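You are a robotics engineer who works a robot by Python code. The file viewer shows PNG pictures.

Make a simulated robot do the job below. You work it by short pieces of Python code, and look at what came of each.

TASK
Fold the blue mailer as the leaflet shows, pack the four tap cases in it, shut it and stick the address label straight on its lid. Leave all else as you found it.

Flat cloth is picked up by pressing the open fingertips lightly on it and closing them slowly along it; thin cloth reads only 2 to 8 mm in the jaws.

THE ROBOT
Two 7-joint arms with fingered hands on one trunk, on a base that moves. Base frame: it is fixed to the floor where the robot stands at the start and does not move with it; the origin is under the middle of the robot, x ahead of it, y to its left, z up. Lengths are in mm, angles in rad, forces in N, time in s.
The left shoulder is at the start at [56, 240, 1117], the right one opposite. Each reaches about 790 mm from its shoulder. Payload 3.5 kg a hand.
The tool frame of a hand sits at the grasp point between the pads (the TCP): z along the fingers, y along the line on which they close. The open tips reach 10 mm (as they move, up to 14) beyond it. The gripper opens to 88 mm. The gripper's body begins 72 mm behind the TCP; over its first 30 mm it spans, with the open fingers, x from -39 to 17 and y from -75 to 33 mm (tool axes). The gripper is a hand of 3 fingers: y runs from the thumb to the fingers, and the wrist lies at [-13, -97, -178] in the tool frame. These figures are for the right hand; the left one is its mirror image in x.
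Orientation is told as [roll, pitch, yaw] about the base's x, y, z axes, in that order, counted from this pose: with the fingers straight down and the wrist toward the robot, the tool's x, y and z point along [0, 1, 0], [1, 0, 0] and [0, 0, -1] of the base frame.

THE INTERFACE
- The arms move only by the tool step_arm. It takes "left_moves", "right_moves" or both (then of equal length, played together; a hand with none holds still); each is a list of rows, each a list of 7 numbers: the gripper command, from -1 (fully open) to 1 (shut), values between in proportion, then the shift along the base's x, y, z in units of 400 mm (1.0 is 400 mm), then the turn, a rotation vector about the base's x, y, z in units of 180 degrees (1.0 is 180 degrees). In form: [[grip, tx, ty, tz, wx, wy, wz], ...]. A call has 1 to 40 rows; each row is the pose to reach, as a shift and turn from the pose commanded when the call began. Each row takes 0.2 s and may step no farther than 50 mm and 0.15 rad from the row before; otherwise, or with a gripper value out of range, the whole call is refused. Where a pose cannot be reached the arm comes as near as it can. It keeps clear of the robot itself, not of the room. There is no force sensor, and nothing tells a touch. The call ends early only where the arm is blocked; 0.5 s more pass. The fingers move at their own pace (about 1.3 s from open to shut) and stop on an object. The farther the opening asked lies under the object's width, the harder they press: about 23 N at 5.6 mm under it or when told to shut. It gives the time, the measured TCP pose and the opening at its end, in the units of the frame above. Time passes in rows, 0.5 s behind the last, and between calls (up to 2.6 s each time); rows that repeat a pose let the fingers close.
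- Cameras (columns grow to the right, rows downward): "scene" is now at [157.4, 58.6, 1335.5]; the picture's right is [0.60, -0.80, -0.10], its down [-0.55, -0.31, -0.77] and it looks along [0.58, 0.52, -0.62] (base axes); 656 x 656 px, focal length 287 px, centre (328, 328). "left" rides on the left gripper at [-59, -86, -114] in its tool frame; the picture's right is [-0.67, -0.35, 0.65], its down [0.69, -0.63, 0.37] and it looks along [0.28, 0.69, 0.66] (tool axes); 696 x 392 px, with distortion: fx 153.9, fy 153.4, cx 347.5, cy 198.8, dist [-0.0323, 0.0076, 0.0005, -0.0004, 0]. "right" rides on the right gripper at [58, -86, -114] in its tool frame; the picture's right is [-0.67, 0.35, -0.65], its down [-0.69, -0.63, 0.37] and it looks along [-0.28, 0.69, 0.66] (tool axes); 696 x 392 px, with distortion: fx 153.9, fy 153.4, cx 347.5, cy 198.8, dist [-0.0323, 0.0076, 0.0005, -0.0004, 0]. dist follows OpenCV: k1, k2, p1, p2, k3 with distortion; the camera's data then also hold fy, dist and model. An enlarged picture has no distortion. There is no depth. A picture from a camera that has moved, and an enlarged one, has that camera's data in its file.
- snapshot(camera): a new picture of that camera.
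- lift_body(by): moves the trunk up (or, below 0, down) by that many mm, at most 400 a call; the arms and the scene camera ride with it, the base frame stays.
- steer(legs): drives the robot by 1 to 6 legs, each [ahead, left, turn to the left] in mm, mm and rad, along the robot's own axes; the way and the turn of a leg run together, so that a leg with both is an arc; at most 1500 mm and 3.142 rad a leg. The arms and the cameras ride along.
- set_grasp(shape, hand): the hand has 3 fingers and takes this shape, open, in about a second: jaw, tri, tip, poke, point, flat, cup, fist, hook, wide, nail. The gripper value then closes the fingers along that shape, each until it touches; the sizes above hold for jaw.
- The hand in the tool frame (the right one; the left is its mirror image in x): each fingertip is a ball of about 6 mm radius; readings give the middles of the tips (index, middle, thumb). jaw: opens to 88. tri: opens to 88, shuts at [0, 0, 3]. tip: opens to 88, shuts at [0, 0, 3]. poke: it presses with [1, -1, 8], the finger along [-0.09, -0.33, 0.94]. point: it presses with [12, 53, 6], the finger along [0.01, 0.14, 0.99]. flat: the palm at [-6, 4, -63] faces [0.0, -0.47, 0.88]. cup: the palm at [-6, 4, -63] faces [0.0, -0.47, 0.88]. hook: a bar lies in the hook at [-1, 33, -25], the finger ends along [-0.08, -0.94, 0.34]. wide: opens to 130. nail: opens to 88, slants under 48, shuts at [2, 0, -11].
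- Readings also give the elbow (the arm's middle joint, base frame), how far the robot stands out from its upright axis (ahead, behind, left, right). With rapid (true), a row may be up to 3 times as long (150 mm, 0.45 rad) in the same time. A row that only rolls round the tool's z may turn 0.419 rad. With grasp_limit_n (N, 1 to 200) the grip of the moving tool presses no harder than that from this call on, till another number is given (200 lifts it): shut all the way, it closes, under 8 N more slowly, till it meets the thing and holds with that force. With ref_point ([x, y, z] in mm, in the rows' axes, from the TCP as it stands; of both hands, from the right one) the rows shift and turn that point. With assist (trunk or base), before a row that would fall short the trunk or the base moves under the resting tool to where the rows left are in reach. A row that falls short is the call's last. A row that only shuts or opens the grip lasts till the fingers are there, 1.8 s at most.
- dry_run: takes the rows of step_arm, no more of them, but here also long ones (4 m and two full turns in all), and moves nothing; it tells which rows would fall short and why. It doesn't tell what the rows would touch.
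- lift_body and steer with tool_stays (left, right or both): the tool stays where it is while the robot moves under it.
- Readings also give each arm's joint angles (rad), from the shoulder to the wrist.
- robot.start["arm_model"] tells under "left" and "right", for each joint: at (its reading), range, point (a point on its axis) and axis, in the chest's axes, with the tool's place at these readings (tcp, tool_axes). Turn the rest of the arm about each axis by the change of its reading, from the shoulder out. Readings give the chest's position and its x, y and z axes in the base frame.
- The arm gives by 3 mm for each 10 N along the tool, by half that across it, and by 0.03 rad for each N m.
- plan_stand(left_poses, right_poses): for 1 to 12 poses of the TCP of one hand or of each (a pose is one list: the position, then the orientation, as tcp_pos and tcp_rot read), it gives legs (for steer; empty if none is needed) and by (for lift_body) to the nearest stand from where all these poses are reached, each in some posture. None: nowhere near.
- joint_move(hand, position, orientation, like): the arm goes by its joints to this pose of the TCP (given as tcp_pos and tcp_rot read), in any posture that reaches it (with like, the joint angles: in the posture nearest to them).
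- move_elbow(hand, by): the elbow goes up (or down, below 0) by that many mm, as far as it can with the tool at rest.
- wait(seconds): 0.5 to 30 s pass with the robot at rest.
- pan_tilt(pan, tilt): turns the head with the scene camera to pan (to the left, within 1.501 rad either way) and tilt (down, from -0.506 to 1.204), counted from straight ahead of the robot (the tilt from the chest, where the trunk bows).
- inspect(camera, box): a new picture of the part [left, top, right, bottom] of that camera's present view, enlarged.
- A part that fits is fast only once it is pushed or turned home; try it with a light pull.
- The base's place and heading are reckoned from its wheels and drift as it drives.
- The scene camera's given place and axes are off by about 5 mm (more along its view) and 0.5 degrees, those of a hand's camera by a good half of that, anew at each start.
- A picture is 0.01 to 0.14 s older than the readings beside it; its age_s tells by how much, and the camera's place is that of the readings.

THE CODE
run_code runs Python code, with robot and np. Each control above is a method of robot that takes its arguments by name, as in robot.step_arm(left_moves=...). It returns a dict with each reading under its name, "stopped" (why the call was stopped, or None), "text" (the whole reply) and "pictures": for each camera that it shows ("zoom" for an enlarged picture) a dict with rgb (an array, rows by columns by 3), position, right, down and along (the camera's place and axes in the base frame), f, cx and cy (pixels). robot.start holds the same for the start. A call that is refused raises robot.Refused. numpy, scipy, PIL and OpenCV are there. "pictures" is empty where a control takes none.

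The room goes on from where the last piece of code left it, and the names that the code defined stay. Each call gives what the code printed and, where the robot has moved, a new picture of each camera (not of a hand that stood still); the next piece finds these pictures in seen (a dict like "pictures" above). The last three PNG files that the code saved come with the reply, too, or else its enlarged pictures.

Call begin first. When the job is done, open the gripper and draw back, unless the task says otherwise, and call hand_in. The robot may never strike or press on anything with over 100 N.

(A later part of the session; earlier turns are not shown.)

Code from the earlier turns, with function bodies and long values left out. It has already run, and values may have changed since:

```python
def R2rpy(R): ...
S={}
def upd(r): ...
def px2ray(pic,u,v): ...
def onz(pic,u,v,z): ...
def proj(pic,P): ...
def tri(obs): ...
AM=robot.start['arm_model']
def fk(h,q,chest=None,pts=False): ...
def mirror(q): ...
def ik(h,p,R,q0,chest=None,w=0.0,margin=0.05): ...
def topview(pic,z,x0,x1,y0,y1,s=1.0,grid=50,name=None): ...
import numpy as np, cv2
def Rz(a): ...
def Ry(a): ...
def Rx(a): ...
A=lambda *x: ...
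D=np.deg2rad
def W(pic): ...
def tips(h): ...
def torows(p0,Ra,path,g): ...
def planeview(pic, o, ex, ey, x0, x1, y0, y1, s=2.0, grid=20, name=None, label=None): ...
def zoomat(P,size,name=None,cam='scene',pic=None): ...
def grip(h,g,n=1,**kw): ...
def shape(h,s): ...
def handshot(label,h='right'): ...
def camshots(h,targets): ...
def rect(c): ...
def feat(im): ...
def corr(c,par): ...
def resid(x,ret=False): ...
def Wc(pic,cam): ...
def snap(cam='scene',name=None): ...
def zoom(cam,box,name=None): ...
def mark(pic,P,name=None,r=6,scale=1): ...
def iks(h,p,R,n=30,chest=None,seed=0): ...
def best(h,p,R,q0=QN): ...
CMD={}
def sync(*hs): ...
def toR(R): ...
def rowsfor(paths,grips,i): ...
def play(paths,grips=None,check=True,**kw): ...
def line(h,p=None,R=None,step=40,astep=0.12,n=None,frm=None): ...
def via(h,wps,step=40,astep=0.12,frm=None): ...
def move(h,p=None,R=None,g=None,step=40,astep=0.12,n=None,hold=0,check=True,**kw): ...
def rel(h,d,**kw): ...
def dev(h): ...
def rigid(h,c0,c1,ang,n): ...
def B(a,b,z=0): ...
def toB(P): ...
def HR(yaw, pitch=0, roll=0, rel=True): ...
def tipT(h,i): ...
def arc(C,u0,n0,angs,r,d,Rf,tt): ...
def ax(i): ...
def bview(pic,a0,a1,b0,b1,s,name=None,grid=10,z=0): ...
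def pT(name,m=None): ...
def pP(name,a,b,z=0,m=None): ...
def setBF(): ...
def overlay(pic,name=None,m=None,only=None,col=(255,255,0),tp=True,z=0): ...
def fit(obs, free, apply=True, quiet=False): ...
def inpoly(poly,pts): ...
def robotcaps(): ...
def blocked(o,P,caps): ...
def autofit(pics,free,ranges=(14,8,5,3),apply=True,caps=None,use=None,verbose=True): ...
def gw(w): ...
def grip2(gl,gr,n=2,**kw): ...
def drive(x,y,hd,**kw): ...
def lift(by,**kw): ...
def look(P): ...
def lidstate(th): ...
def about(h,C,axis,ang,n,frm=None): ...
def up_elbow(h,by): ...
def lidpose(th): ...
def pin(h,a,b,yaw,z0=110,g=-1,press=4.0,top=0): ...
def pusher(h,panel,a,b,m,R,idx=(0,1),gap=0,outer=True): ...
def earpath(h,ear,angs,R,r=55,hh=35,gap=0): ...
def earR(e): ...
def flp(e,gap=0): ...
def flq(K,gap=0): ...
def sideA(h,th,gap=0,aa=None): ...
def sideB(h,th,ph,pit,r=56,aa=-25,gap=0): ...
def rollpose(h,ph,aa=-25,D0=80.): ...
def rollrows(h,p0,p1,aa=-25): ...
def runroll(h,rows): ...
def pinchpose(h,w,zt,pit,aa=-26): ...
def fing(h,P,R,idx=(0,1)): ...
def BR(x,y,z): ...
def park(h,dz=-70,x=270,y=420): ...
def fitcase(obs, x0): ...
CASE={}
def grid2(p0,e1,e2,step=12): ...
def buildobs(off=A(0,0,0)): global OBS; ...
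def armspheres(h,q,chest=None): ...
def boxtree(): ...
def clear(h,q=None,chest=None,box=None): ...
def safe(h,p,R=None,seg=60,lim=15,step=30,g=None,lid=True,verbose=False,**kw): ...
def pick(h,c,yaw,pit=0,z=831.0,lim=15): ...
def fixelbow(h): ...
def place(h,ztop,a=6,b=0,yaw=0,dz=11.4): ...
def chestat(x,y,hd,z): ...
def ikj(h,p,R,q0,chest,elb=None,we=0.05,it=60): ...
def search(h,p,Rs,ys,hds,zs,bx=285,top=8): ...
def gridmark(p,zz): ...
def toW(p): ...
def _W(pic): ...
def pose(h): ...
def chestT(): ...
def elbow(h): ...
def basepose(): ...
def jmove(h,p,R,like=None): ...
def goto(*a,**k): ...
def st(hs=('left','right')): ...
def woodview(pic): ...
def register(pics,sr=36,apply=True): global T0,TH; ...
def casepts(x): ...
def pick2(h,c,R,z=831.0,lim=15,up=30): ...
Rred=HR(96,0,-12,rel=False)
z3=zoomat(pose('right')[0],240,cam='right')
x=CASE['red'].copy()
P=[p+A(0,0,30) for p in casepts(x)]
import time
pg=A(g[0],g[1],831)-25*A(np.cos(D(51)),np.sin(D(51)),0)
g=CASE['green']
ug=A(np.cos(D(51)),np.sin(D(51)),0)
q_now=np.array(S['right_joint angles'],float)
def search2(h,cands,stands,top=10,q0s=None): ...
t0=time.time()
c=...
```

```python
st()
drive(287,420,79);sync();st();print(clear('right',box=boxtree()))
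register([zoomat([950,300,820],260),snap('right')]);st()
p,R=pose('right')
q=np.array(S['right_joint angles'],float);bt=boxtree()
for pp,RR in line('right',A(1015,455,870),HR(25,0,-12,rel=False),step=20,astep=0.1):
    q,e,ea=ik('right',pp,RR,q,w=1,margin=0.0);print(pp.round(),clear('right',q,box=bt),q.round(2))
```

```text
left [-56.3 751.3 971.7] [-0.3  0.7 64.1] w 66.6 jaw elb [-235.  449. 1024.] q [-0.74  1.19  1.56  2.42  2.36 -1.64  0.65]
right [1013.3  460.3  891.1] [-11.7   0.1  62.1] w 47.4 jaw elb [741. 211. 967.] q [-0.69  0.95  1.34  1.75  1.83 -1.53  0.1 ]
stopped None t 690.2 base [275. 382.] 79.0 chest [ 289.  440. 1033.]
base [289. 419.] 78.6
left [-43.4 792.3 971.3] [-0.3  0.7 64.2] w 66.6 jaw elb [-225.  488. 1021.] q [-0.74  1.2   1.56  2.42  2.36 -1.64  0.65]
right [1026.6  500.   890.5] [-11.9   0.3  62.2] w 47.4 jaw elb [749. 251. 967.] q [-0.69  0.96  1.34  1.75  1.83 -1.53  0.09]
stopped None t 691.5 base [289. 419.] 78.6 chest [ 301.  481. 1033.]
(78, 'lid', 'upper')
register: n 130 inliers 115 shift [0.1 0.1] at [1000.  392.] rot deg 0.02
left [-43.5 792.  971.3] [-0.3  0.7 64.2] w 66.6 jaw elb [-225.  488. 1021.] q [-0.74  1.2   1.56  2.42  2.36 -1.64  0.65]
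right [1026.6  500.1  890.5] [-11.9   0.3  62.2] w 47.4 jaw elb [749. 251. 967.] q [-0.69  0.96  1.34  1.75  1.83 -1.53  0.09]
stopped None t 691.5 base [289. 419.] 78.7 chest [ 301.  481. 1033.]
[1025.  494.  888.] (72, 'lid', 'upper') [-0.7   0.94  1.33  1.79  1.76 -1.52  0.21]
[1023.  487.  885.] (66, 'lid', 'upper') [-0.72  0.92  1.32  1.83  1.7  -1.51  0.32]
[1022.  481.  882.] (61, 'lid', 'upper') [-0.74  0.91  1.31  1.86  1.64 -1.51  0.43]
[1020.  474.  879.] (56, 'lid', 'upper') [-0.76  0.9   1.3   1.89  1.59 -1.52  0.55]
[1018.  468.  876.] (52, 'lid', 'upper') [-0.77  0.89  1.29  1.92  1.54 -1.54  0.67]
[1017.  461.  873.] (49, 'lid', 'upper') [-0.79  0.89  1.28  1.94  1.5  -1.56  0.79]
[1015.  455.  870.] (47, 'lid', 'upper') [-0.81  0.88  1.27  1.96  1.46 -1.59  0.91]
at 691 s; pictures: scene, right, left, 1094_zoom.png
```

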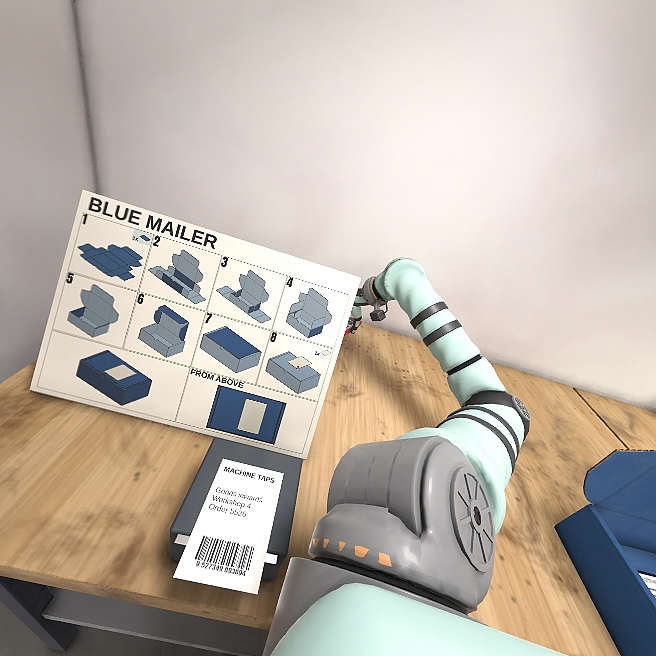

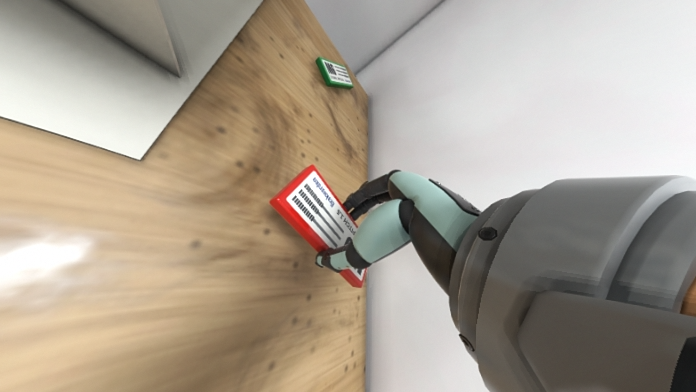

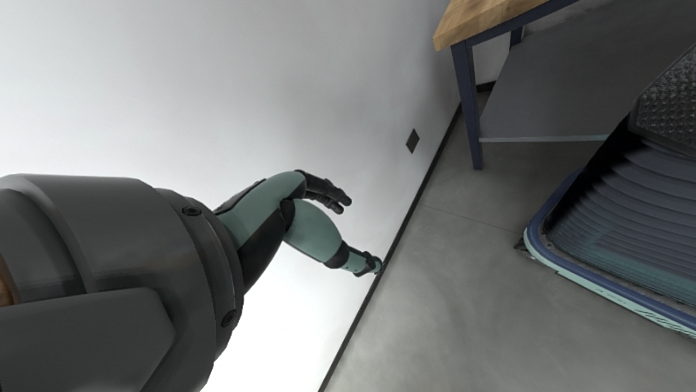

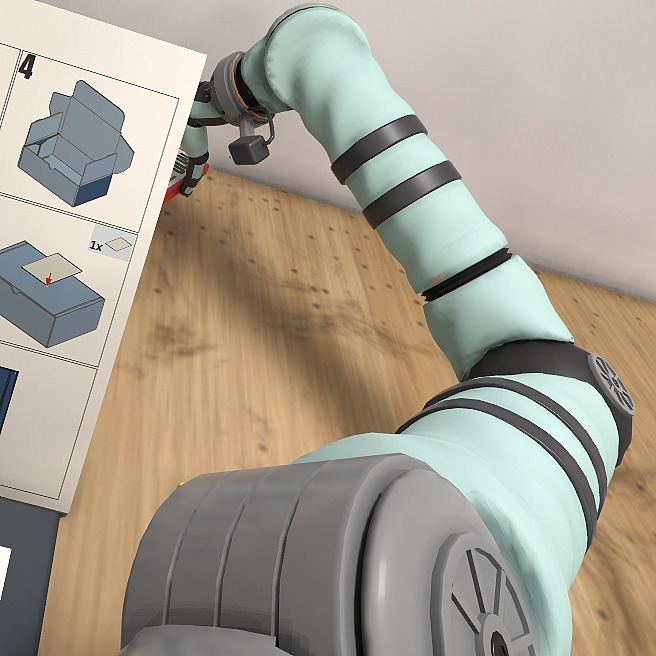

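```python
def setdown(h,x,y,R,z=831.0,lim=20,upto=880,w=72):
    safe(h,A(x,y,z+25),R,lim=lim);sync(h)
    move(h,A(x,y,z+5),R,step=8,check=False);d0=dev(h)[0]
    move(h,A(x,y,z)-d0,R,step=3,check=False);print('set',d0,dev(h),S[h+'_width'])
    grip(h,gw(w),3,grasp_limit_n=200)
    move(h,A(x,y,upto),R,step=12)
setdown('right',1008,430,HR(18,0,-12,rel=False))
st();z=zoomat([1008,430,825],260,cam='right');topview(z,832.5,920,1100,330,530,3,20,'a.png')
```

```text
right at [1007.  429.  857.] min clearance (27, 'lid', 'upper') elbow [713. 213. 976.]
set [-0.2 -1.2 -1.5] (array([-0.7, -0.4, -1. ]), array([ 0.1, -0.2, -0.4])) 47.1
left [-44.2 790.6 971.1] [-0.3  0.7 64.2] w 66.6 jaw elb [-227.  489. 1020.] q [-0.74  1.19  1.55  2.42  2.36 -1.65  0.65]
right [1006.   429.8  879.6] [-12.   -0.2  17.6] w 72.9 jaw elb [721. 218. 987.] q [-0.85  0.86  1.31  1.98  1.47 -1.67  1.04]
stopped None t 700.3 base [289. 418.] 78.7 chest [ 301.  476. 1033.]
at 700 s; pictures: scene, right, a.png
```

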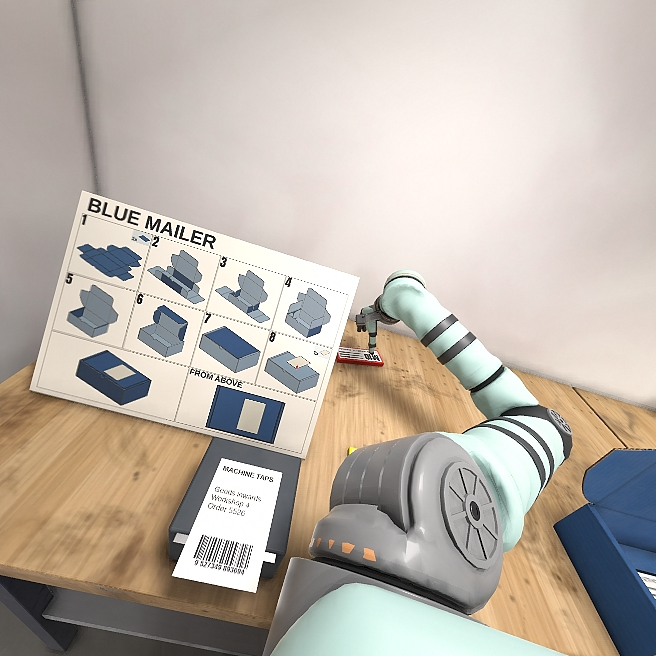

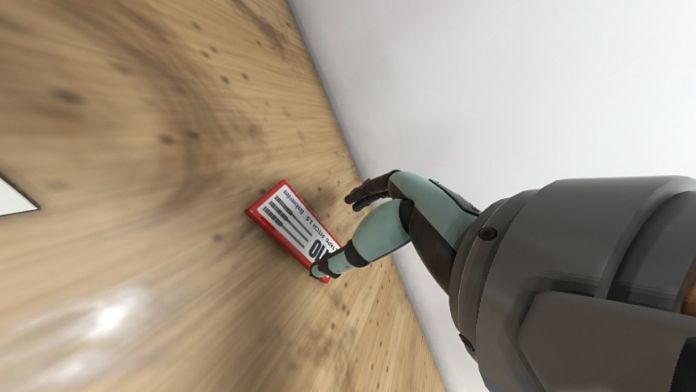

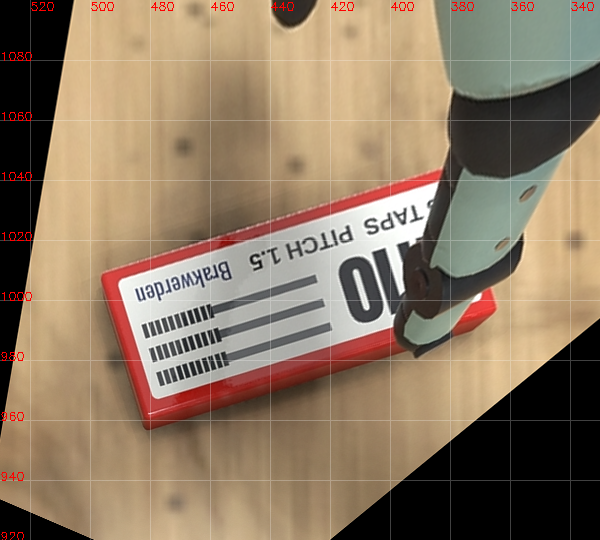

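```python
CASE['red']=A(1004,430,107.5,123,51,12.5)
def predict(h,wps,step=25,every=1):
    q=np.array(S[h+'_joint angles'],float);bt=boxtree();cur=CMD[h];rg=np.array(AM[h]['range'])
    for w in wps:
        path=line(h,w[0],w[1],step=step,astep=0.1,frm=cur);cur=path[-1];worst=(999,)
        for pp,RR in path:
            q,e,ea=ik(h,pp,RR,q,w=1,margin=0.0);c=clear(h,q,box=bt);worst=min(worst,c)
        print(pp.round(),'worst',worst,'end',c,'err',round(e,1),q.round(2),fk(h,q,None,True)[2][3].round(),'margin',np.minimum(q-rg[:,0],rg[:,1]-q).min().round(2))
pgr=A(1038,866,0)-40*ug
wps=[(A(1020,560,900),HR(90,0,-15,rel=False)),(A(1015,700,890),HR(115,0,-42,rel=False)),(pgr+A(0,-20,868),HR(133,0,-48,rel=False)),(pgr+A(0,0,860),HR(135,0,-48,rel=False)),(pgr+A(0,0,833),HR(135,0,-48,rel=False))]
predict('right',wps)
```

```text
[1020.  560.  900.] worst (36, 'lid', 'upper') end (75, 'table', 'upper') err 0.0 [-0.51  1.07  1.27  1.63  2.06 -1.66 -0.3 ] [788. 292. 957.] margin 0.64
[1015.  700.  890.] worst (14, 'table', 'upper') end (14, 'table', 'upper') err 0.0 [-0.11  1.03  0.98  1.73  1.74 -1.42 -0.82] [802. 365. 896.] margin 0.78
[1013.  815.  868.] worst (-4, 'leaflet', 'upper') end (-4, 'leaflet', 'upper') err 0.0 [ 0.28  1.06  0.68  1.43  1.81 -1.38 -1.26] [817. 458. 886.] margin 1.05
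[1013.  835.  860.] worst (-19, 'leaflet', 'upper') end (-19, 'leaflet', 'upper') err 0.0 [ 0.36  1.06  0.62  1.35  1.81 -1.39 -1.31] [817. 477. 885.] margin 1.05
[1013.  835.  833.] worst (-19, 'leaflet', 'upper') end (-19, 'leaflet', 'upper') err 0.0 [ 0.36  1.    0.62  1.34  1.79 -1.36 -1.37] [809. 478. 872.] margin 1.08
at 700 s; pictures: none, as the robot has not moved
```

```python
def keep_elbow(h,zt,tol=15):
    e=elbow(h)
    if abs(e[2]-zt)>tol: up_elbow(h,float(zt-e[2]))
    print('   elbow',elbow(h).round(),clear(h,box=boxtree()),np.round(S[h+'_joint angles'],2))
safe('right',A(1020,560,900),HR(90,0,-15,rel=False),lim=20);keep_elbow('right',990)
safe('right',A(1018,640,895),HR(103,0,-30,rel=False),lim=20);keep_elbow('right',990)
safe('right',A(1015,700,890),HR(115,0,-42,rel=False),lim=20);keep_elbow('right',990)
predict('right',wps[2:])
```

```text
right at [1020.  559.  901.] min clearance (38, 'lid', 'upper') elbow [784. 293. 960.]
right elbow [782. 277. 994.] None (array([ 0.7, -1.1, -0.7]), array([-0.1, -0. , -0.2]))
   elbow [782. 277. 994.] (93, 'leaflet', 'fore') [-0.65  1.1   1.22  1.62  2.08 -1.48 -0.39]
right at [1018.  640.  894.] min clearance (57, 'leaflet', 'fore') elbow [798. 310. 967.]
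right elbow [793. 300. 989.] None (array([-0.9, -0.4,  0.1]), array([ 0.1, -0. , -0.4]))
   elbow [793. 300. 989.] (57, 'leaflet', 'fore') [-0.57  1.17  1.07  1.71  1.88 -1.2  -0.62]
right at [1016.  700.  890.] min clearance (50, 'leaflet', 'fore') elbow [805. 329. 960.]
right elbow [809. 324. 987.] None (array([ 1.7, -2. ,  0.2]), array([ 0.1,  0.4, -0.6]))
   elbow [809. 324. 987.] (49, 'leaflet', 'fore') [-0.49  1.23  0.91  1.7   1.83 -0.96 -0.93]
[1013.  815.  868.] worst (27, 'leaflet', 'upper') end (27, 'leaflet', 'upper') err 0.0 [ 0.08  1.28  0.46  1.4   2.01 -1.01 -1.4 ] [834. 421. 954.] margin 0.85
[1013.  835.  860.] worst (10, 'leaflet', 'upper') end (10, 'leaflet', 'upper') err 0.0 [ 0.2   1.27  0.38  1.32  2.02 -1.04 -1.46] [835. 443. 947.] margin 0.84
[1013.  835.  833.] worst (8, 'leaflet', 'upper') end (8, 'leaflet', 'upper') err 0.0 [ 0.21  1.22  0.36  1.3   2.   -1.02 -1.51] [830. 445. 932.] margin 0.86
at 712 s; pictures: scene, right
```

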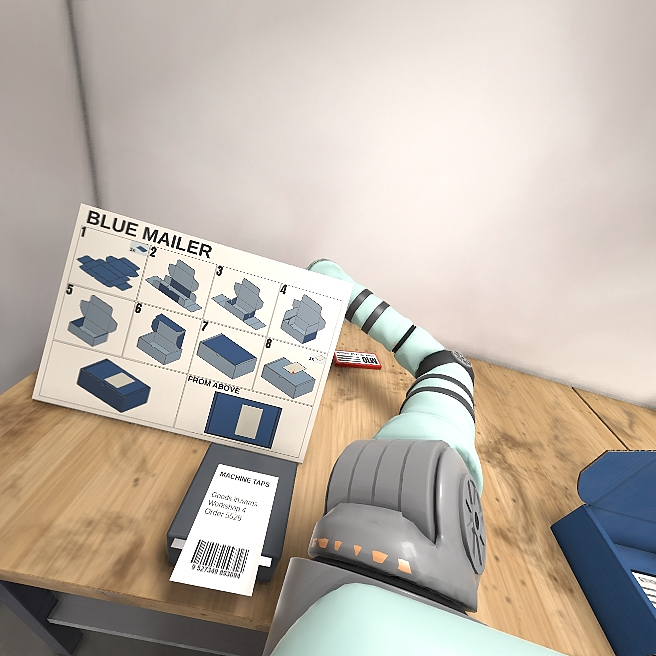

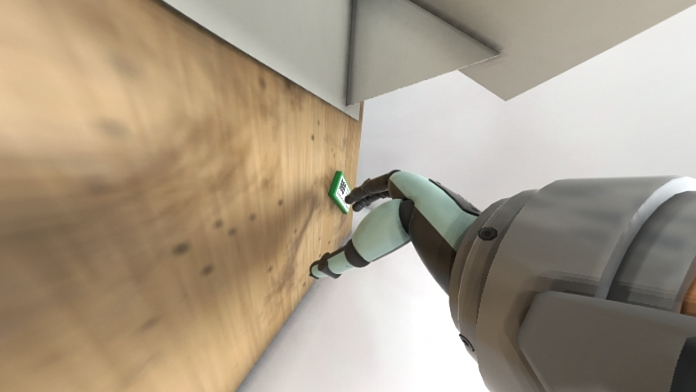

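```python
st()
keep_elbow('right',1005,10)
safe('right',A(1014,765,880),HR(124,0,-48,rel=False),lim=20);keep_elbow('right',1005,10)
predict('right',[(pgr+A(0,-20,868),HR(130,0,-49,rel=False)),(pgr+A(0,0,860),HR(131,0,-49,rel=False)),(pgr+A(0,0,833),HR(131,0,-49,rel=False))])
z=zoomat([1025,850,825],200,cam='right');mark(z,casepts(CASE['green'])[:4],'a.png',3)
```

```text
left [-44.3 789.2 972.7] [-0.3  0.6 64.2] w 66.6 jaw elb [-224.  481. 1027.] q [-0.72  1.19  1.49  2.43  2.31 -1.62  0.64]
right [1016.7  698.   890.2] [-41.7  -0.2 114.4] w 72.9 jaw elb [809. 324. 987.] q [-0.49  1.23  0.91  1.7   1.83 -0.96 -0.93]
stopped None t 711.5 base [289. 418.] 78.7 chest [ 300.  472. 1043.]
right elbow [806. 320. 999.] None (array([ 1.7, -1.6,  0.2]), array([-0.1, -0. , -0. ]))
   elbow [806. 320. 999.] (46, 'leaflet', 'fore') [-0.53  1.25  0.92  1.7   1.85 -0.92 -0.96]
right at [1015.  765.  878.] min clearance (45, 'leaflet', 'fore') elbow [826. 365. 981.]
right elbow [ 826.  363. 1004.] None (array([ 0.4,  0.2, -1.7]), array([ 0.2,  0.3, -0.1]))
   elbow [ 826.  363. 1004.] (41, 'leaflet', 'fore') [-0.4   1.38  0.68  1.59  1.99 -0.71 -1.27]
[1013.  815.  868.] worst (36, 'leaflet', 'fore') end (36, 'leaflet', 'fore') err 0.0 [-0.08  1.41  0.4   1.44  2.07 -0.76 -1.43] [839. 408. 991.] margin 0.79
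[1013.  835.  860.] worst (22, 'leaflet', 'upper') end (22, 'leaflet', 'upper') err 0.0 [ 0.06  1.4   0.29  1.38  2.07 -0.77 -1.46] [841. 428. 982.] margin 0.79
[1013.  835.  833.] worst (20, 'leaflet', 'upper') end (20, 'leaflet', 'upper') err 0.0 [ 0.09  1.35  0.25  1.37  2.04 -0.75 -1.5 ] [838. 430. 965.] margin 0.82
at 714 s; pictures: scene, right, a.png
```

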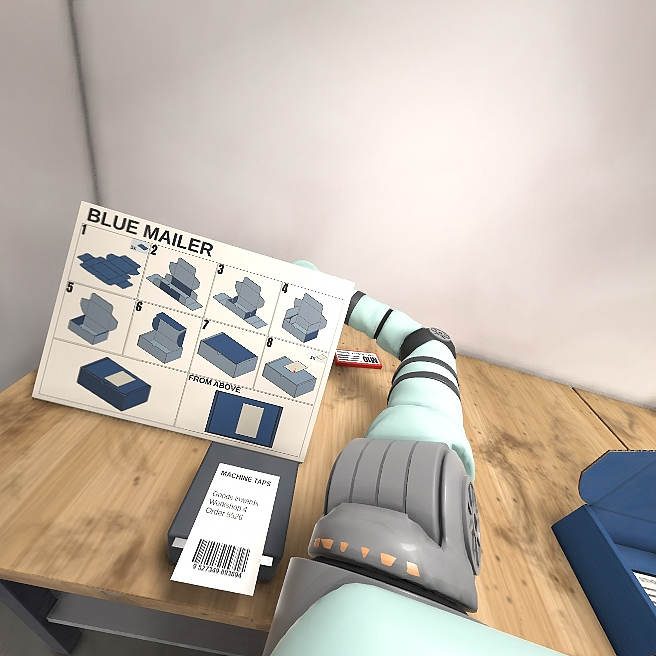

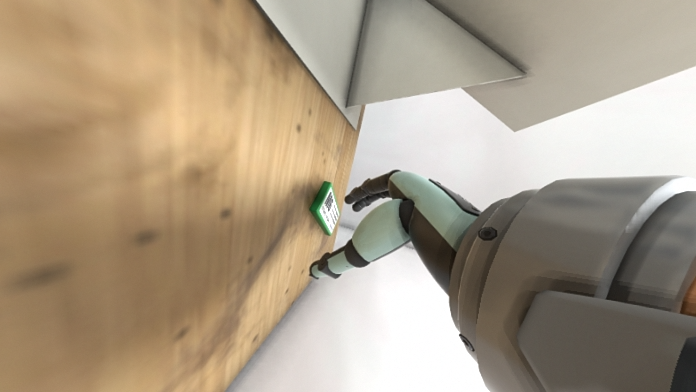

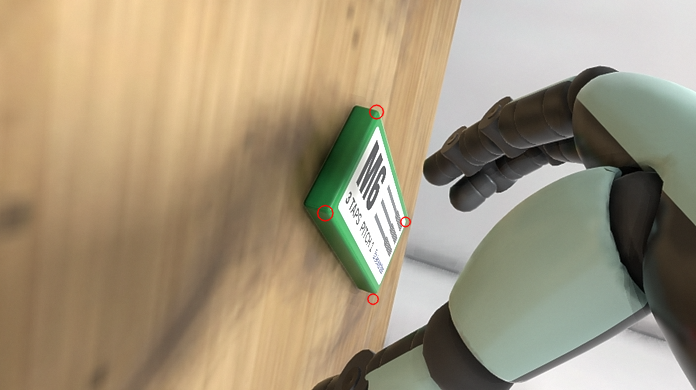

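```python
Rg=HR(132,0,-48.5,rel=False)
safe('right',pgr+A(0,-18,866),Rg,lim=18,g=gw(80),step=20,seg=40)
safe('right',pgr+A(0,0,856),Rg,lim=15,step=12,seg=24);keep_elbow('right',995,10)
d0=dev('right')[0]
safe('right',pgr+A(0,0,838)-d0,Rg,lim=12,step=8,seg=16);print(tips('right').round(1),dev('right'))
zz=zoomat(pgr+A(0,0,828),240,'a.png',cam='right')
```

```text
right at [1012.  815.  867.] min clearance (38, 'leaflet', 'upper') elbow [835. 411. 987.]
right at [1012.  832.  855.] min clearance (24, 'leaflet', 'upper') elbow [838. 427. 982.]
right elbow [842. 428. 990.] None (array([-1.2, -2.2, -1.1]), array([ 0.2, -0.2, -0.2]))
   elbow [842. 428. 990.] (24, 'leaflet', 'upper') [ 0.05  1.42  0.26  1.37  2.14 -0.76 -1.52]
right at [1014.  837.  838.] min clearance (21, 'leaflet', 'upper') elbow [840. 431. 981.]
[[ 982.1  870.2  832.9]
 [ 989.3  876.7  844.2]
 [1046.3  802.8  836.8]] (array([-0.5, -0.1, -0.7]), array([ 0.2,  0.1, -0.2]))
at 719 s; pictures: scene, right, a.png
```

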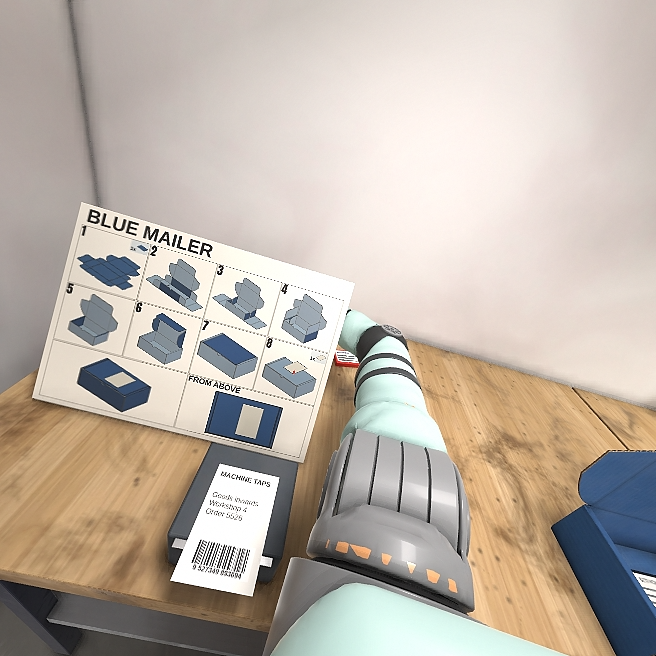

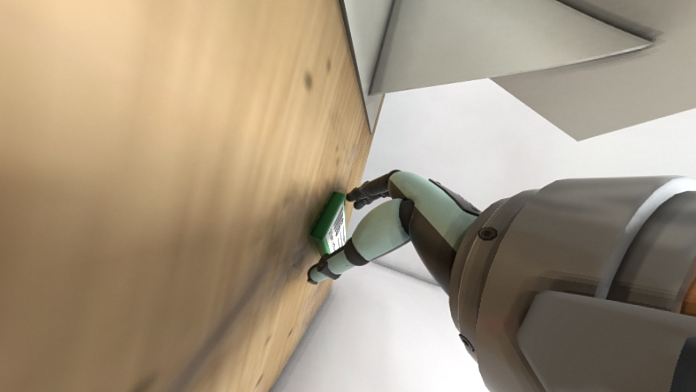

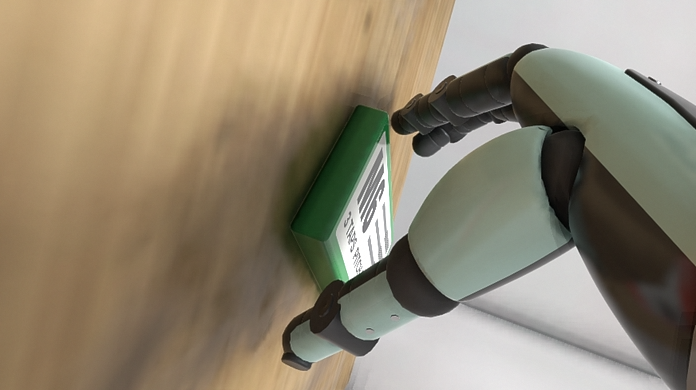

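```python
rel('right',[0,0,-5.6],step=3,check=False);print(tips('right').round(1),dev('right'))
grip('right',1,4,grasp_limit_n=8);print(S['right_width'],tips('right').round(1),dev('right'))
p=CMD['right'][0]
safe('right',p+A(-2,-40,1),Rg,lim=12,step=8,seg=24);print(S['right_width'])
zz=zoomat(pose('right')[0],240,'a.png',cam='right')
```

```text
[[ 983.6  869.5  828.2]
 [ 990.8  876.   839.5]
 [1047.9  802.2  832.1]] (array([ 1.1, -0.8,  0.2]), array([ 0.2,  0.1, -0.2]))
47.9 [[ 994.5  859.1  827.1]
 [1002.1  865.1  839.4]
 [1035.5  816.   832.6]] (array([ 0.9, -0.7,  0.3]), array([ 0.2,  0.1, -0.2]))
right at [1012.  796.  834.] min clearance (25, 'table', 'cam') elbow [832. 395. 978.]
47.9
at 724 s; pictures: scene, right, a.png
```

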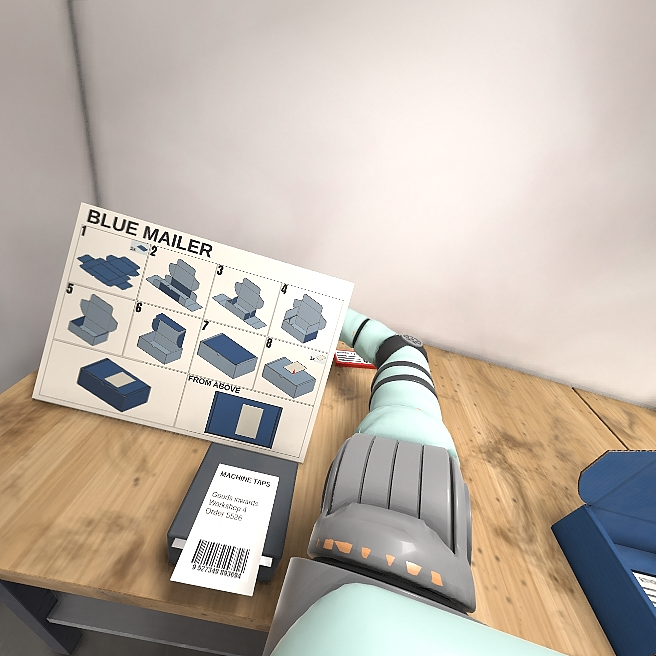

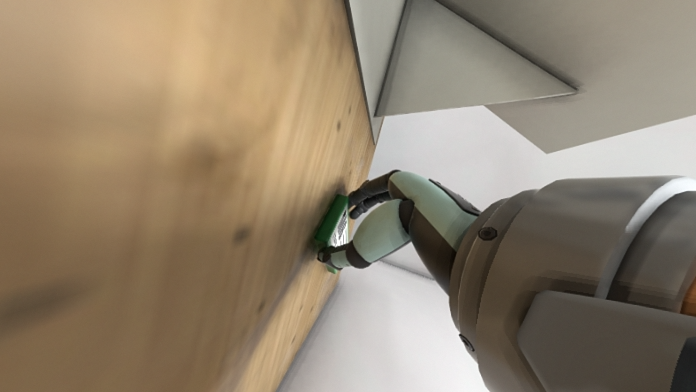

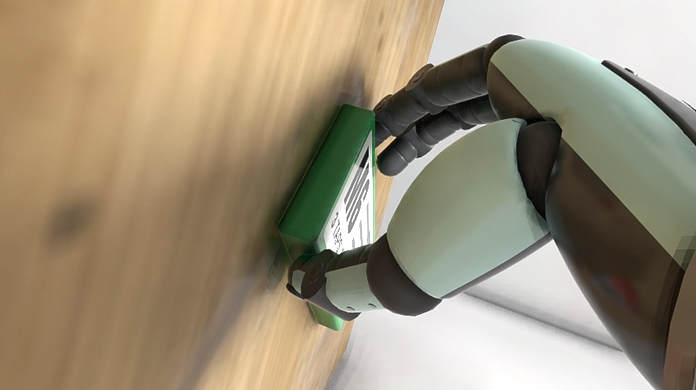

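```python
p=CMD['right'][0]
safe('right',A(1008,720,p[2]),HR(127,0,-48.5,rel=False),lim=12,step=10,seg=40);print(S['right_width'])
safe('right',A(1005,640,p[2]),HR(118,0,-48.5,rel=False),lim=12,step=10,seg=40);print(S['right_width'])
rel('right',[0,0,-1],check=False)
grip('right',gw(78),3,grasp_limit_n=200)
rel('right',[0,0,30],step=10)
safe('right',A(1035,640,890),HR(112,0,-15,rel=False),lim=15)
z=zoomat([1040,660,825],280,cam='right');topview(z,832.5,940,1140,560,760,3,20,'a.png');st()
```

```text
right at [1008.  718.  834.] min clearance (25, 'table', 'cam') elbow [806. 326. 985.]
47.6
right at [1005.  638.  835.] min clearance (26, 'table', 'cam') elbow [770. 262. 994.]
47.6
right at [1036.  639.  889.] min clearance (70, 'leaflet', 'fore') elbow [ 821.  346. 1062.]
left [-43.4 789.6 972. ] [-0.2  0.6 64.2] w 66.6 jaw elb [-225.  482. 1026.] q [-0.73  1.19  1.5   2.43  2.32 -1.63  0.65]
right [1035.6  638.7  889.2] [-14.7   0.  111.6] w 78.6 jaw elb [ 821.  346. 1062.] q [-0.74  1.47  0.96  1.27  2.54 -1.33 -0.96]
stopped None t 734.9 base [289. 418.] 78.7 chest [ 300.  474. 1042.]
at 735 s; pictures: scene, right, a.png
```

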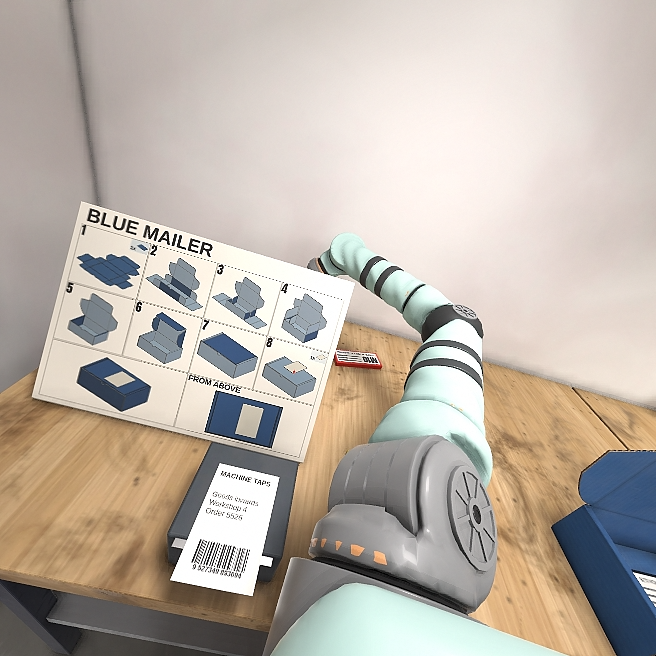

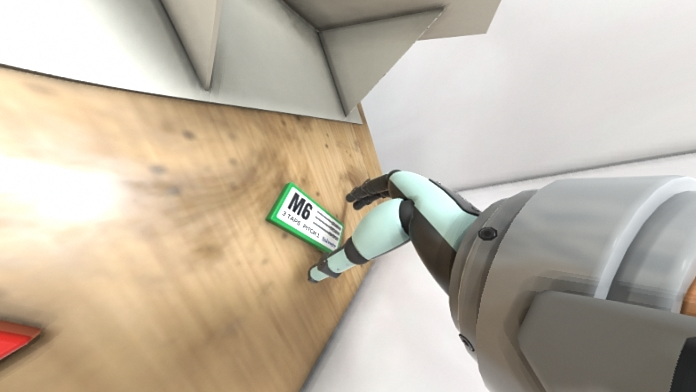

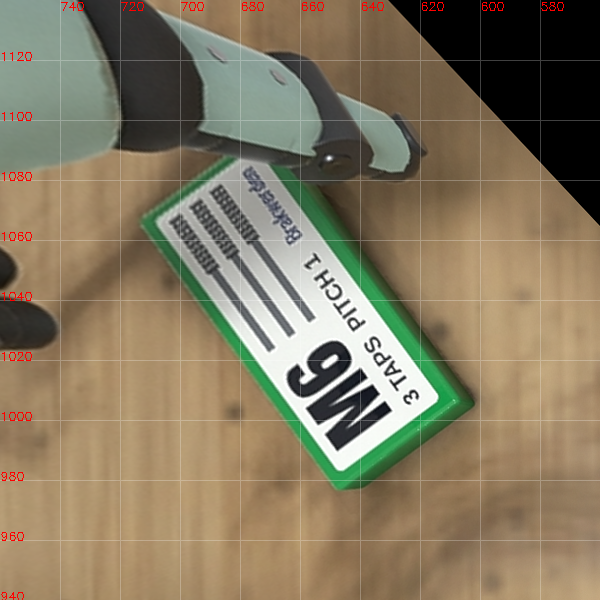

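```python
CASE['green']=A(1036.5,660.5,36.3,112,51,12.5)
keep_elbow('right',1010)
Rgr=HR(126.3,0,-14,rel=False)
predict('right',[(A(1036.5,660.5,870),Rgr),(A(1036.5,660.5,831),Rgr)])
def pick2(h,c,R,z=831.0,lim=15,up=30):
    sync(h)
    safe(h,[c[0],c[1],853],R,g=gw(76),lim=lim,step=20);sync(h)
    move(h,[c[0],c[1],z+2],R,step=8,check=False);d0=dev(h)[0];move(h,A(c[0],c[1],z)-d0*A(1,1,0),R,check=False);print('down',d0,dev(h),tips(h)[:,2].round(1))
    grip(h,1,6,grasp_limit_n=14);print('width',S[h+'_width'],dev(h),tips(h).round())
    if up: rel(h,[0,0,up],step=8,check=False);print('width',S[h+'_width'])
safe('right',A(1036.5,660.5,872),Rgr,lim=20)
pick2('right',CASE['green'],Rgr,lim=20)
z3=zoomat(pose('right')[0],240,cam='right');mark(z3,[p+A(0,0,30) for p in casepts(CASE['green'])],'a.png',3)
```

```text
right elbow [ 825.  352. 1012.] None (array([ 0.7, -2.3, -0.8]), array([-0. ,  0.2, -0.6]))
   elbow [ 825.  352. 1012.] (75, 'backwall', 'fore') [-0.43  1.36  0.95  1.28  2.35 -1.55 -0.78]
[1036.  660.  870.] worst (47, 'backwall', 'fore') end (47, 'backwall', 'fore') err 0.0 [-0.18  1.44  0.69  1.06  2.52 -1.73 -1.02] [ 839.  396. 1008.] margin 0.34
[1036.  660.  831.] worst (47, 'backwall', 'fore') end (47, 'backwall', 'fore') err 0.0 [-0.12  1.37  0.61  1.06  2.46 -1.67 -1.08] [837. 396. 987.] margin 0.4
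right at [1038.  658.  871.] min clearance (44, 'backwall', 'fore') elbow [ 838.  394. 1011.]
right at [1036.  662.  854.] min clearance (46, 'backwall', 'fore') elbow [ 833.  399. 1003.]
down [-0.9 -0.1 -0.2] (array([-0.7, -0.6,  0.2]), array([ 0.2, -0.1,  0.1])) [828.  829.9 827.7]
width 45.9 (array([-0.5, -1.2, -0.5]), array([ 0.3, -0.1,  0.1])) [[1017.  681.  826.]
 [1027.  689.  830.]
 [1055.  635.  827.]]
width 45.5
at 743 s; pictures: scene, right, a.png
```

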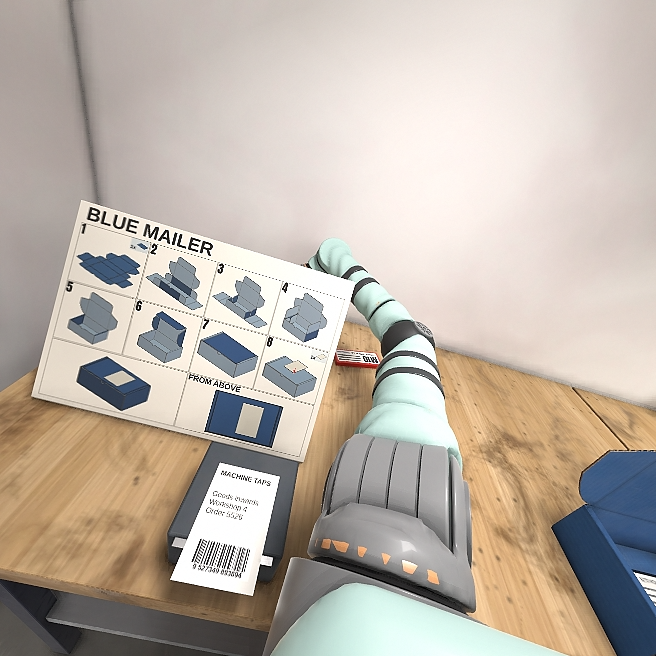

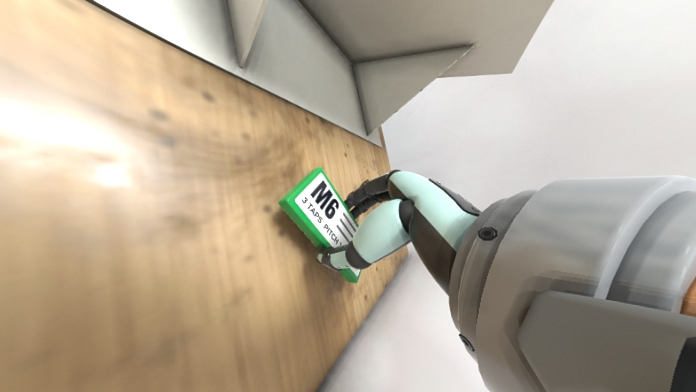

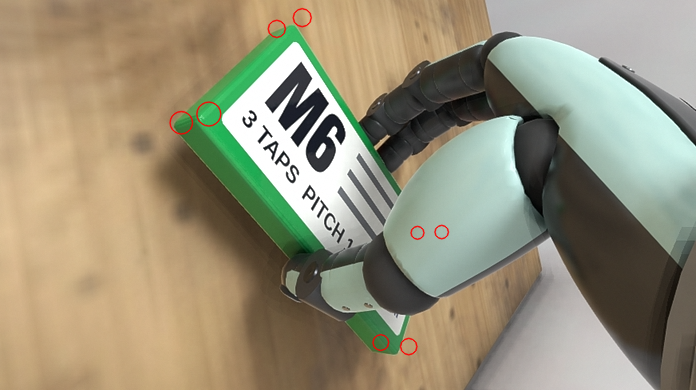

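```python
safe('right',A(1030,560,905),HR(100,0,-14,rel=False),lim=25)
safe('right',A(1042,425,950),HR(57,0,-14,rel=False),lim=25)
st();print(S['right_width'])
def drivecheck(x,y,hd,n=12,hs=('left','right')):
    p,h0=basepose();cp=np.array(S['chest position'],float)
    ch0=chestat(p[0],p[1],np.rad2deg(h0),cp[2]);bt=boxtree();out=[]
    for h in hs:
        w=(999,)
        for t in np.linspace(0,1,n):
            ch=chestat(p[0]+t*(x-p[0]),p[1]+t*(y-p[1]),np.rad2deg(h0)+t*(hd-np.rad2deg(h0)),cp[2]);w=min(w,clear(h,None,ch,bt)+(round(t,2),))
        out.append((h,w))
    print(out)
print(S['chest position']);drivecheck(-100,418,78.7,25)
```

```text
right at [1029.  559.  906.] min clearance (66, 'backwall', 'fore') elbow [ 793.  288. 1013.]
right at [1041.  424.  949.] min clearance (41, 'lid', 'upper') elbow [ 736.  224. 1011.]
left [-43.7 788.8 971.3] [-0.2  0.6 64.2] w 66.6 jaw elb [-226.  483. 1029.] q [-0.73  1.19  1.48  2.43  2.3  -1.61  0.64]
right [1040.9  424.1  949.1] [-14.1  -0.2  56.8] w 45.6 jaw elb [ 736.  224. 1011.] q [-0.86  0.94  1.49  1.66  1.92 -1.55  0.04]
stopped None t 748.3 base [289. 418.] 78.7 chest [ 300.  471. 1045.]
45.6
[147.1, 538.7, 1044.8]
[('left', (339, 'leftwall', 'fing', np.float64(0.0))), ('right', (33, 'lid', 'upper', np.float64(0.08)))]
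at 748 s; pictures: scene, right
```

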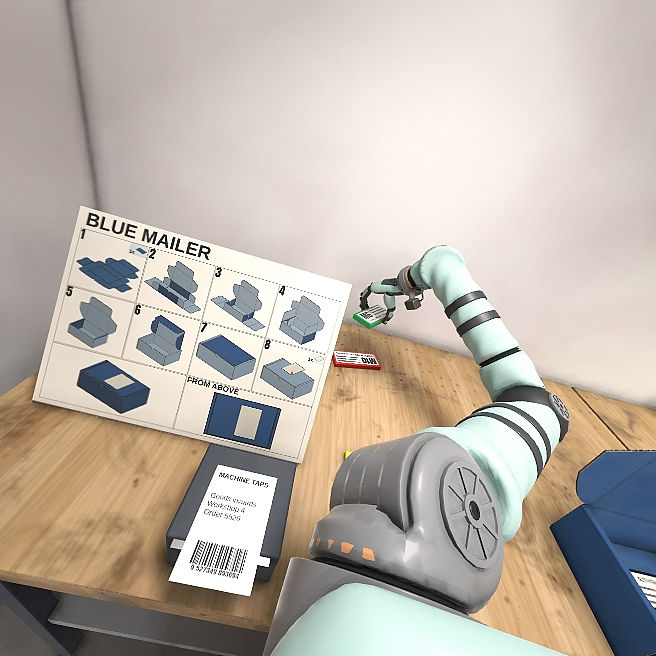

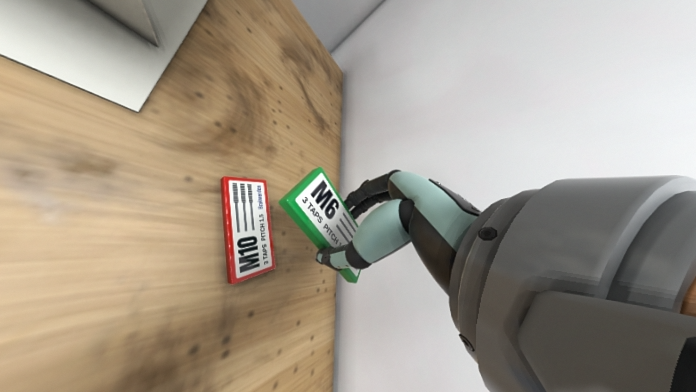

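```python
drive(-80,425,78.7);st()
p,hd=basepose();hd=np.rad2deg(hd)
tgt=BR(400,-300,985);print(tgt)
predict('right',[(BR(250,-600,975),HR(hd-15,0,-14,rel=False)),(tgt,HR(hd,0,-14,rel=False))])
```

```text
base [-82. 429.] 78.7
left [-415.4  798.5  972.4] [-0.3  0.6 64.1] w 66.6 jaw elb [-596.  490. 1030.] q [-0.73  1.19  1.48  2.43  2.3  -1.61  0.64]
right [669.8 430.4 948.9] [-14.1  -0.2  56.8] w 45.6 jaw elb [ 362.  229. 1012.] q [-0.86  0.94  1.49  1.66  1.92 -1.55  0.03]
stopped None t 751.1 base [-82. 429.] 78.7 chest [ -73.  479. 1045.]
[290.70521203 762.7627576  985.        ]
[556. 557. 975.] worst (70, 'dispenser', 'fing') end (86, 'dispenser', 'fing') err 0.0 [-0.98  1.04  1.54  2.13  1.91 -1.52  0.51] [ 376.  236. 1054.] margin 0.17
[291. 763. 985.] worst (86, 'dispenser', 'thumb') end (206, 'dispenser', 'upper') err 0.0 [-1.12  1.97  1.79  2.44  1.9  -1.76  1.61] [ 451.  477. 1150.] margin 0.04
at 751 s; pictures: scene, right, left
```

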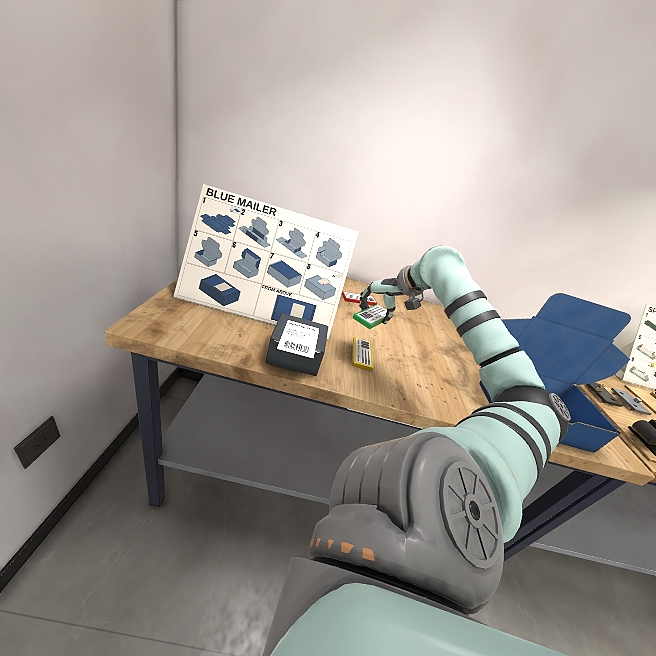

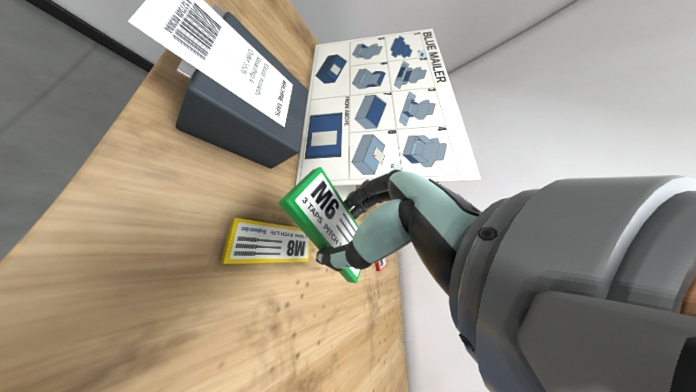

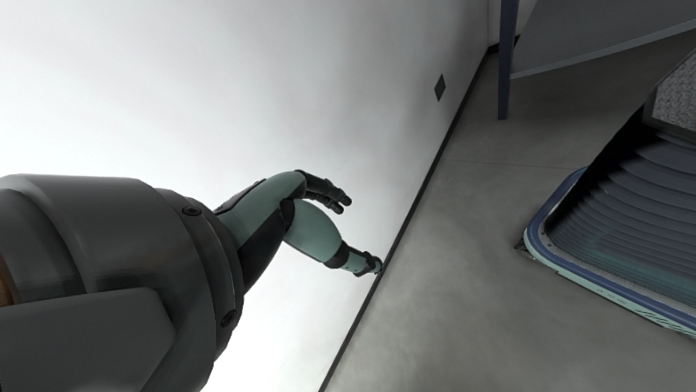

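```python
safe('right',A(590,470,975),HR(55,0,-14,rel=False),lim=25)
lift(78);sync();st()
drivecheck(-80,425,0,25)
drive(-80,425,0);st()
predict('right',[(BR(330,-520,1040),HR(-10,0,-14,rel=False)),(BR(480,-250,1030),HR(0,0,-14,rel=False))])
```

```text
right at [590. 471. 974.] min clearance (81, 'dispenser', 'fing') elbow [ 343.  214. 1014.]
left [-416.2  796.6 1049.9] [-0.3  0.8 64. ] w 66.6 jaw elb [-605.  481. 1145.] q [-0.86  1.33  1.35  2.37  2.16 -1.44  0.6 ]
right [ 589.7  470.9 1052.3] [-14.1   0.3  54.8] w 45.4 jaw elb [ 347.  186. 1151.] q [-1.16  1.    1.48  2.02  1.85 -1.42  0.43]
stopped None t 754.3 base [-82. 429.] 78.7 chest [ -78.  445. 1132.]
[('left', (174, 'leftwall', 'upper', np.float64(1.0))), ('right', (127, 'lid', 'fing', np.float64(0.38)))]
base [-83. 424.] 0.7
left [ 212.8  826.5 1050.5] [ -0.3   0.7 -14.1] w 66.6 jaw elb [-137.  947. 1145.] q [-0.86  1.33  1.35  2.37  2.16 -1.44  0.6 ]
right [  99.8 -226.  1053.3] [-14.1   0.1 -23.3] w 45.3 jaw elb [-231.  -46. 1154.] q [-1.16  0.99  1.48  2.02  1.85 -1.42  0.43]
stopped None t 758.2 base [-83. 424.] 0.7 chest [ -63.  423. 1133.]
[ 254.  -92. 1040.] worst (345, 'table', 'palm') end (345, 'table', 'palm') err 0.0 [-1.14  1.44  1.39  2.21  1.68 -1.36  0.88] [-117. -103. 1194.] margin 0.02
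[ 400.  180. 1030.] worst (244, 'lid', 'fing') end (244, 'lid', 'fing') err 0.0 [-1.11  2.41  1.44  2.07  1.66 -1.53  1.62] [ 146.  -24. 1258.] margin 0.04
at 758 s; pictures: scene, right, left
```

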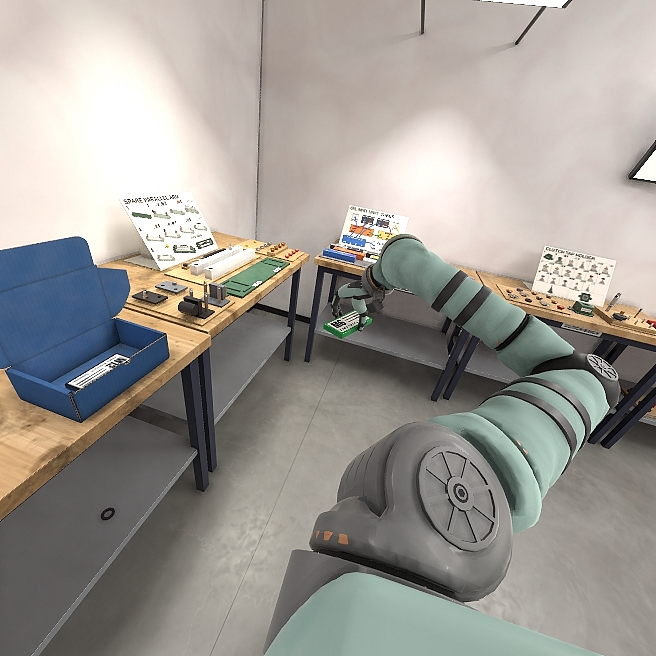

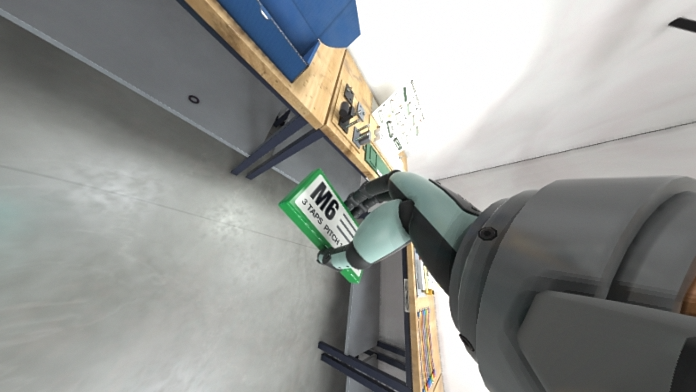

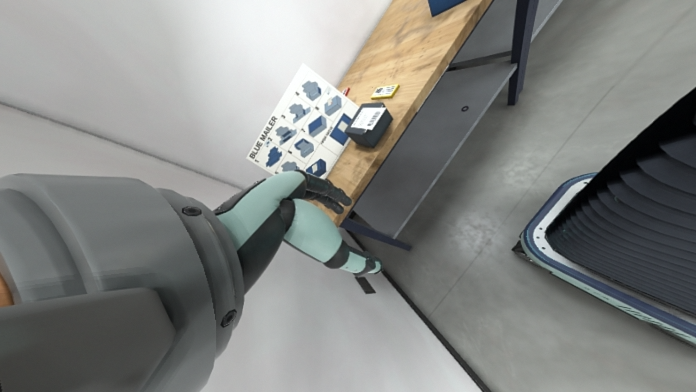

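```python
keep_elbow('right',980)
safe('right',BR(350,-520,1030),HR(-10,0,-14,rel=False),lim=25);keep_elbow('right',990,30)
safe('right',BR(430,-300,1010),HR(0,0,-14,rel=False),lim=25);keep_elbow('right',990,30)
st()
drivecheck(105,40,0,25)
```

```text
right elbow [-90. -75. 984.] None (array([ 0.6,  0.4, -0.6]), array([ 0.1, -0.2,  0.1]))
   elbow [-90. -75. 984.] (419, 'neighbour', 'fing') [-0.22  0.92  1.48  2.03  2.07 -2.63  0.83]
right at [ 277.  -90. 1030.] min clearance (326, 'table', 'palm') elbow [ -21. -100. 1018.]
   elbow [ -21. -100. 1018.] (326, 'table', 'palm') [-0.04  1.13  0.83  2.21  1.83 -2.25  1.04]
right at [ 353.  132. 1010.] min clearance (268, 'table', 'palm') elbow [ 130.  -82. 1103.]
right elbow [ 157.  -39. 1010.] None (array([ 1.6,  2. , -0.7]), array([ 0.1, -0.1,  0.3]))
   elbow [ 157.  -39. 1010.] (268, 'table', 'palm') [ 0.72  0.99 -0.09  2.4   2.08 -2.85  1.99]
left [ 213.3  826.2 1049.2] [ -0.3   0.8 -14. ] w 66.6 jaw elb [-137.  950. 1141.] q [-0.85  1.33  1.35  2.37  2.17 -1.45  0.6 ]
right [ 353.2  132.1 1009.3] [-13.9  -0.1   0.3] w 45.2 jaw elb [ 157.  -39. 1010.] q [ 0.72  0.99 -0.09  2.4   2.08 -2.85  1.99]
stopped None t 768.3 base [-83. 424.] 0.9 chest [ -61.  424. 1132.]
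[('left', (176, 'leftwall', 'upper', np.float64(0.0))), ('right', (98, 'lid', 'fing', np.float64(1.0)))]
at 768 s; pictures: scene, right
```

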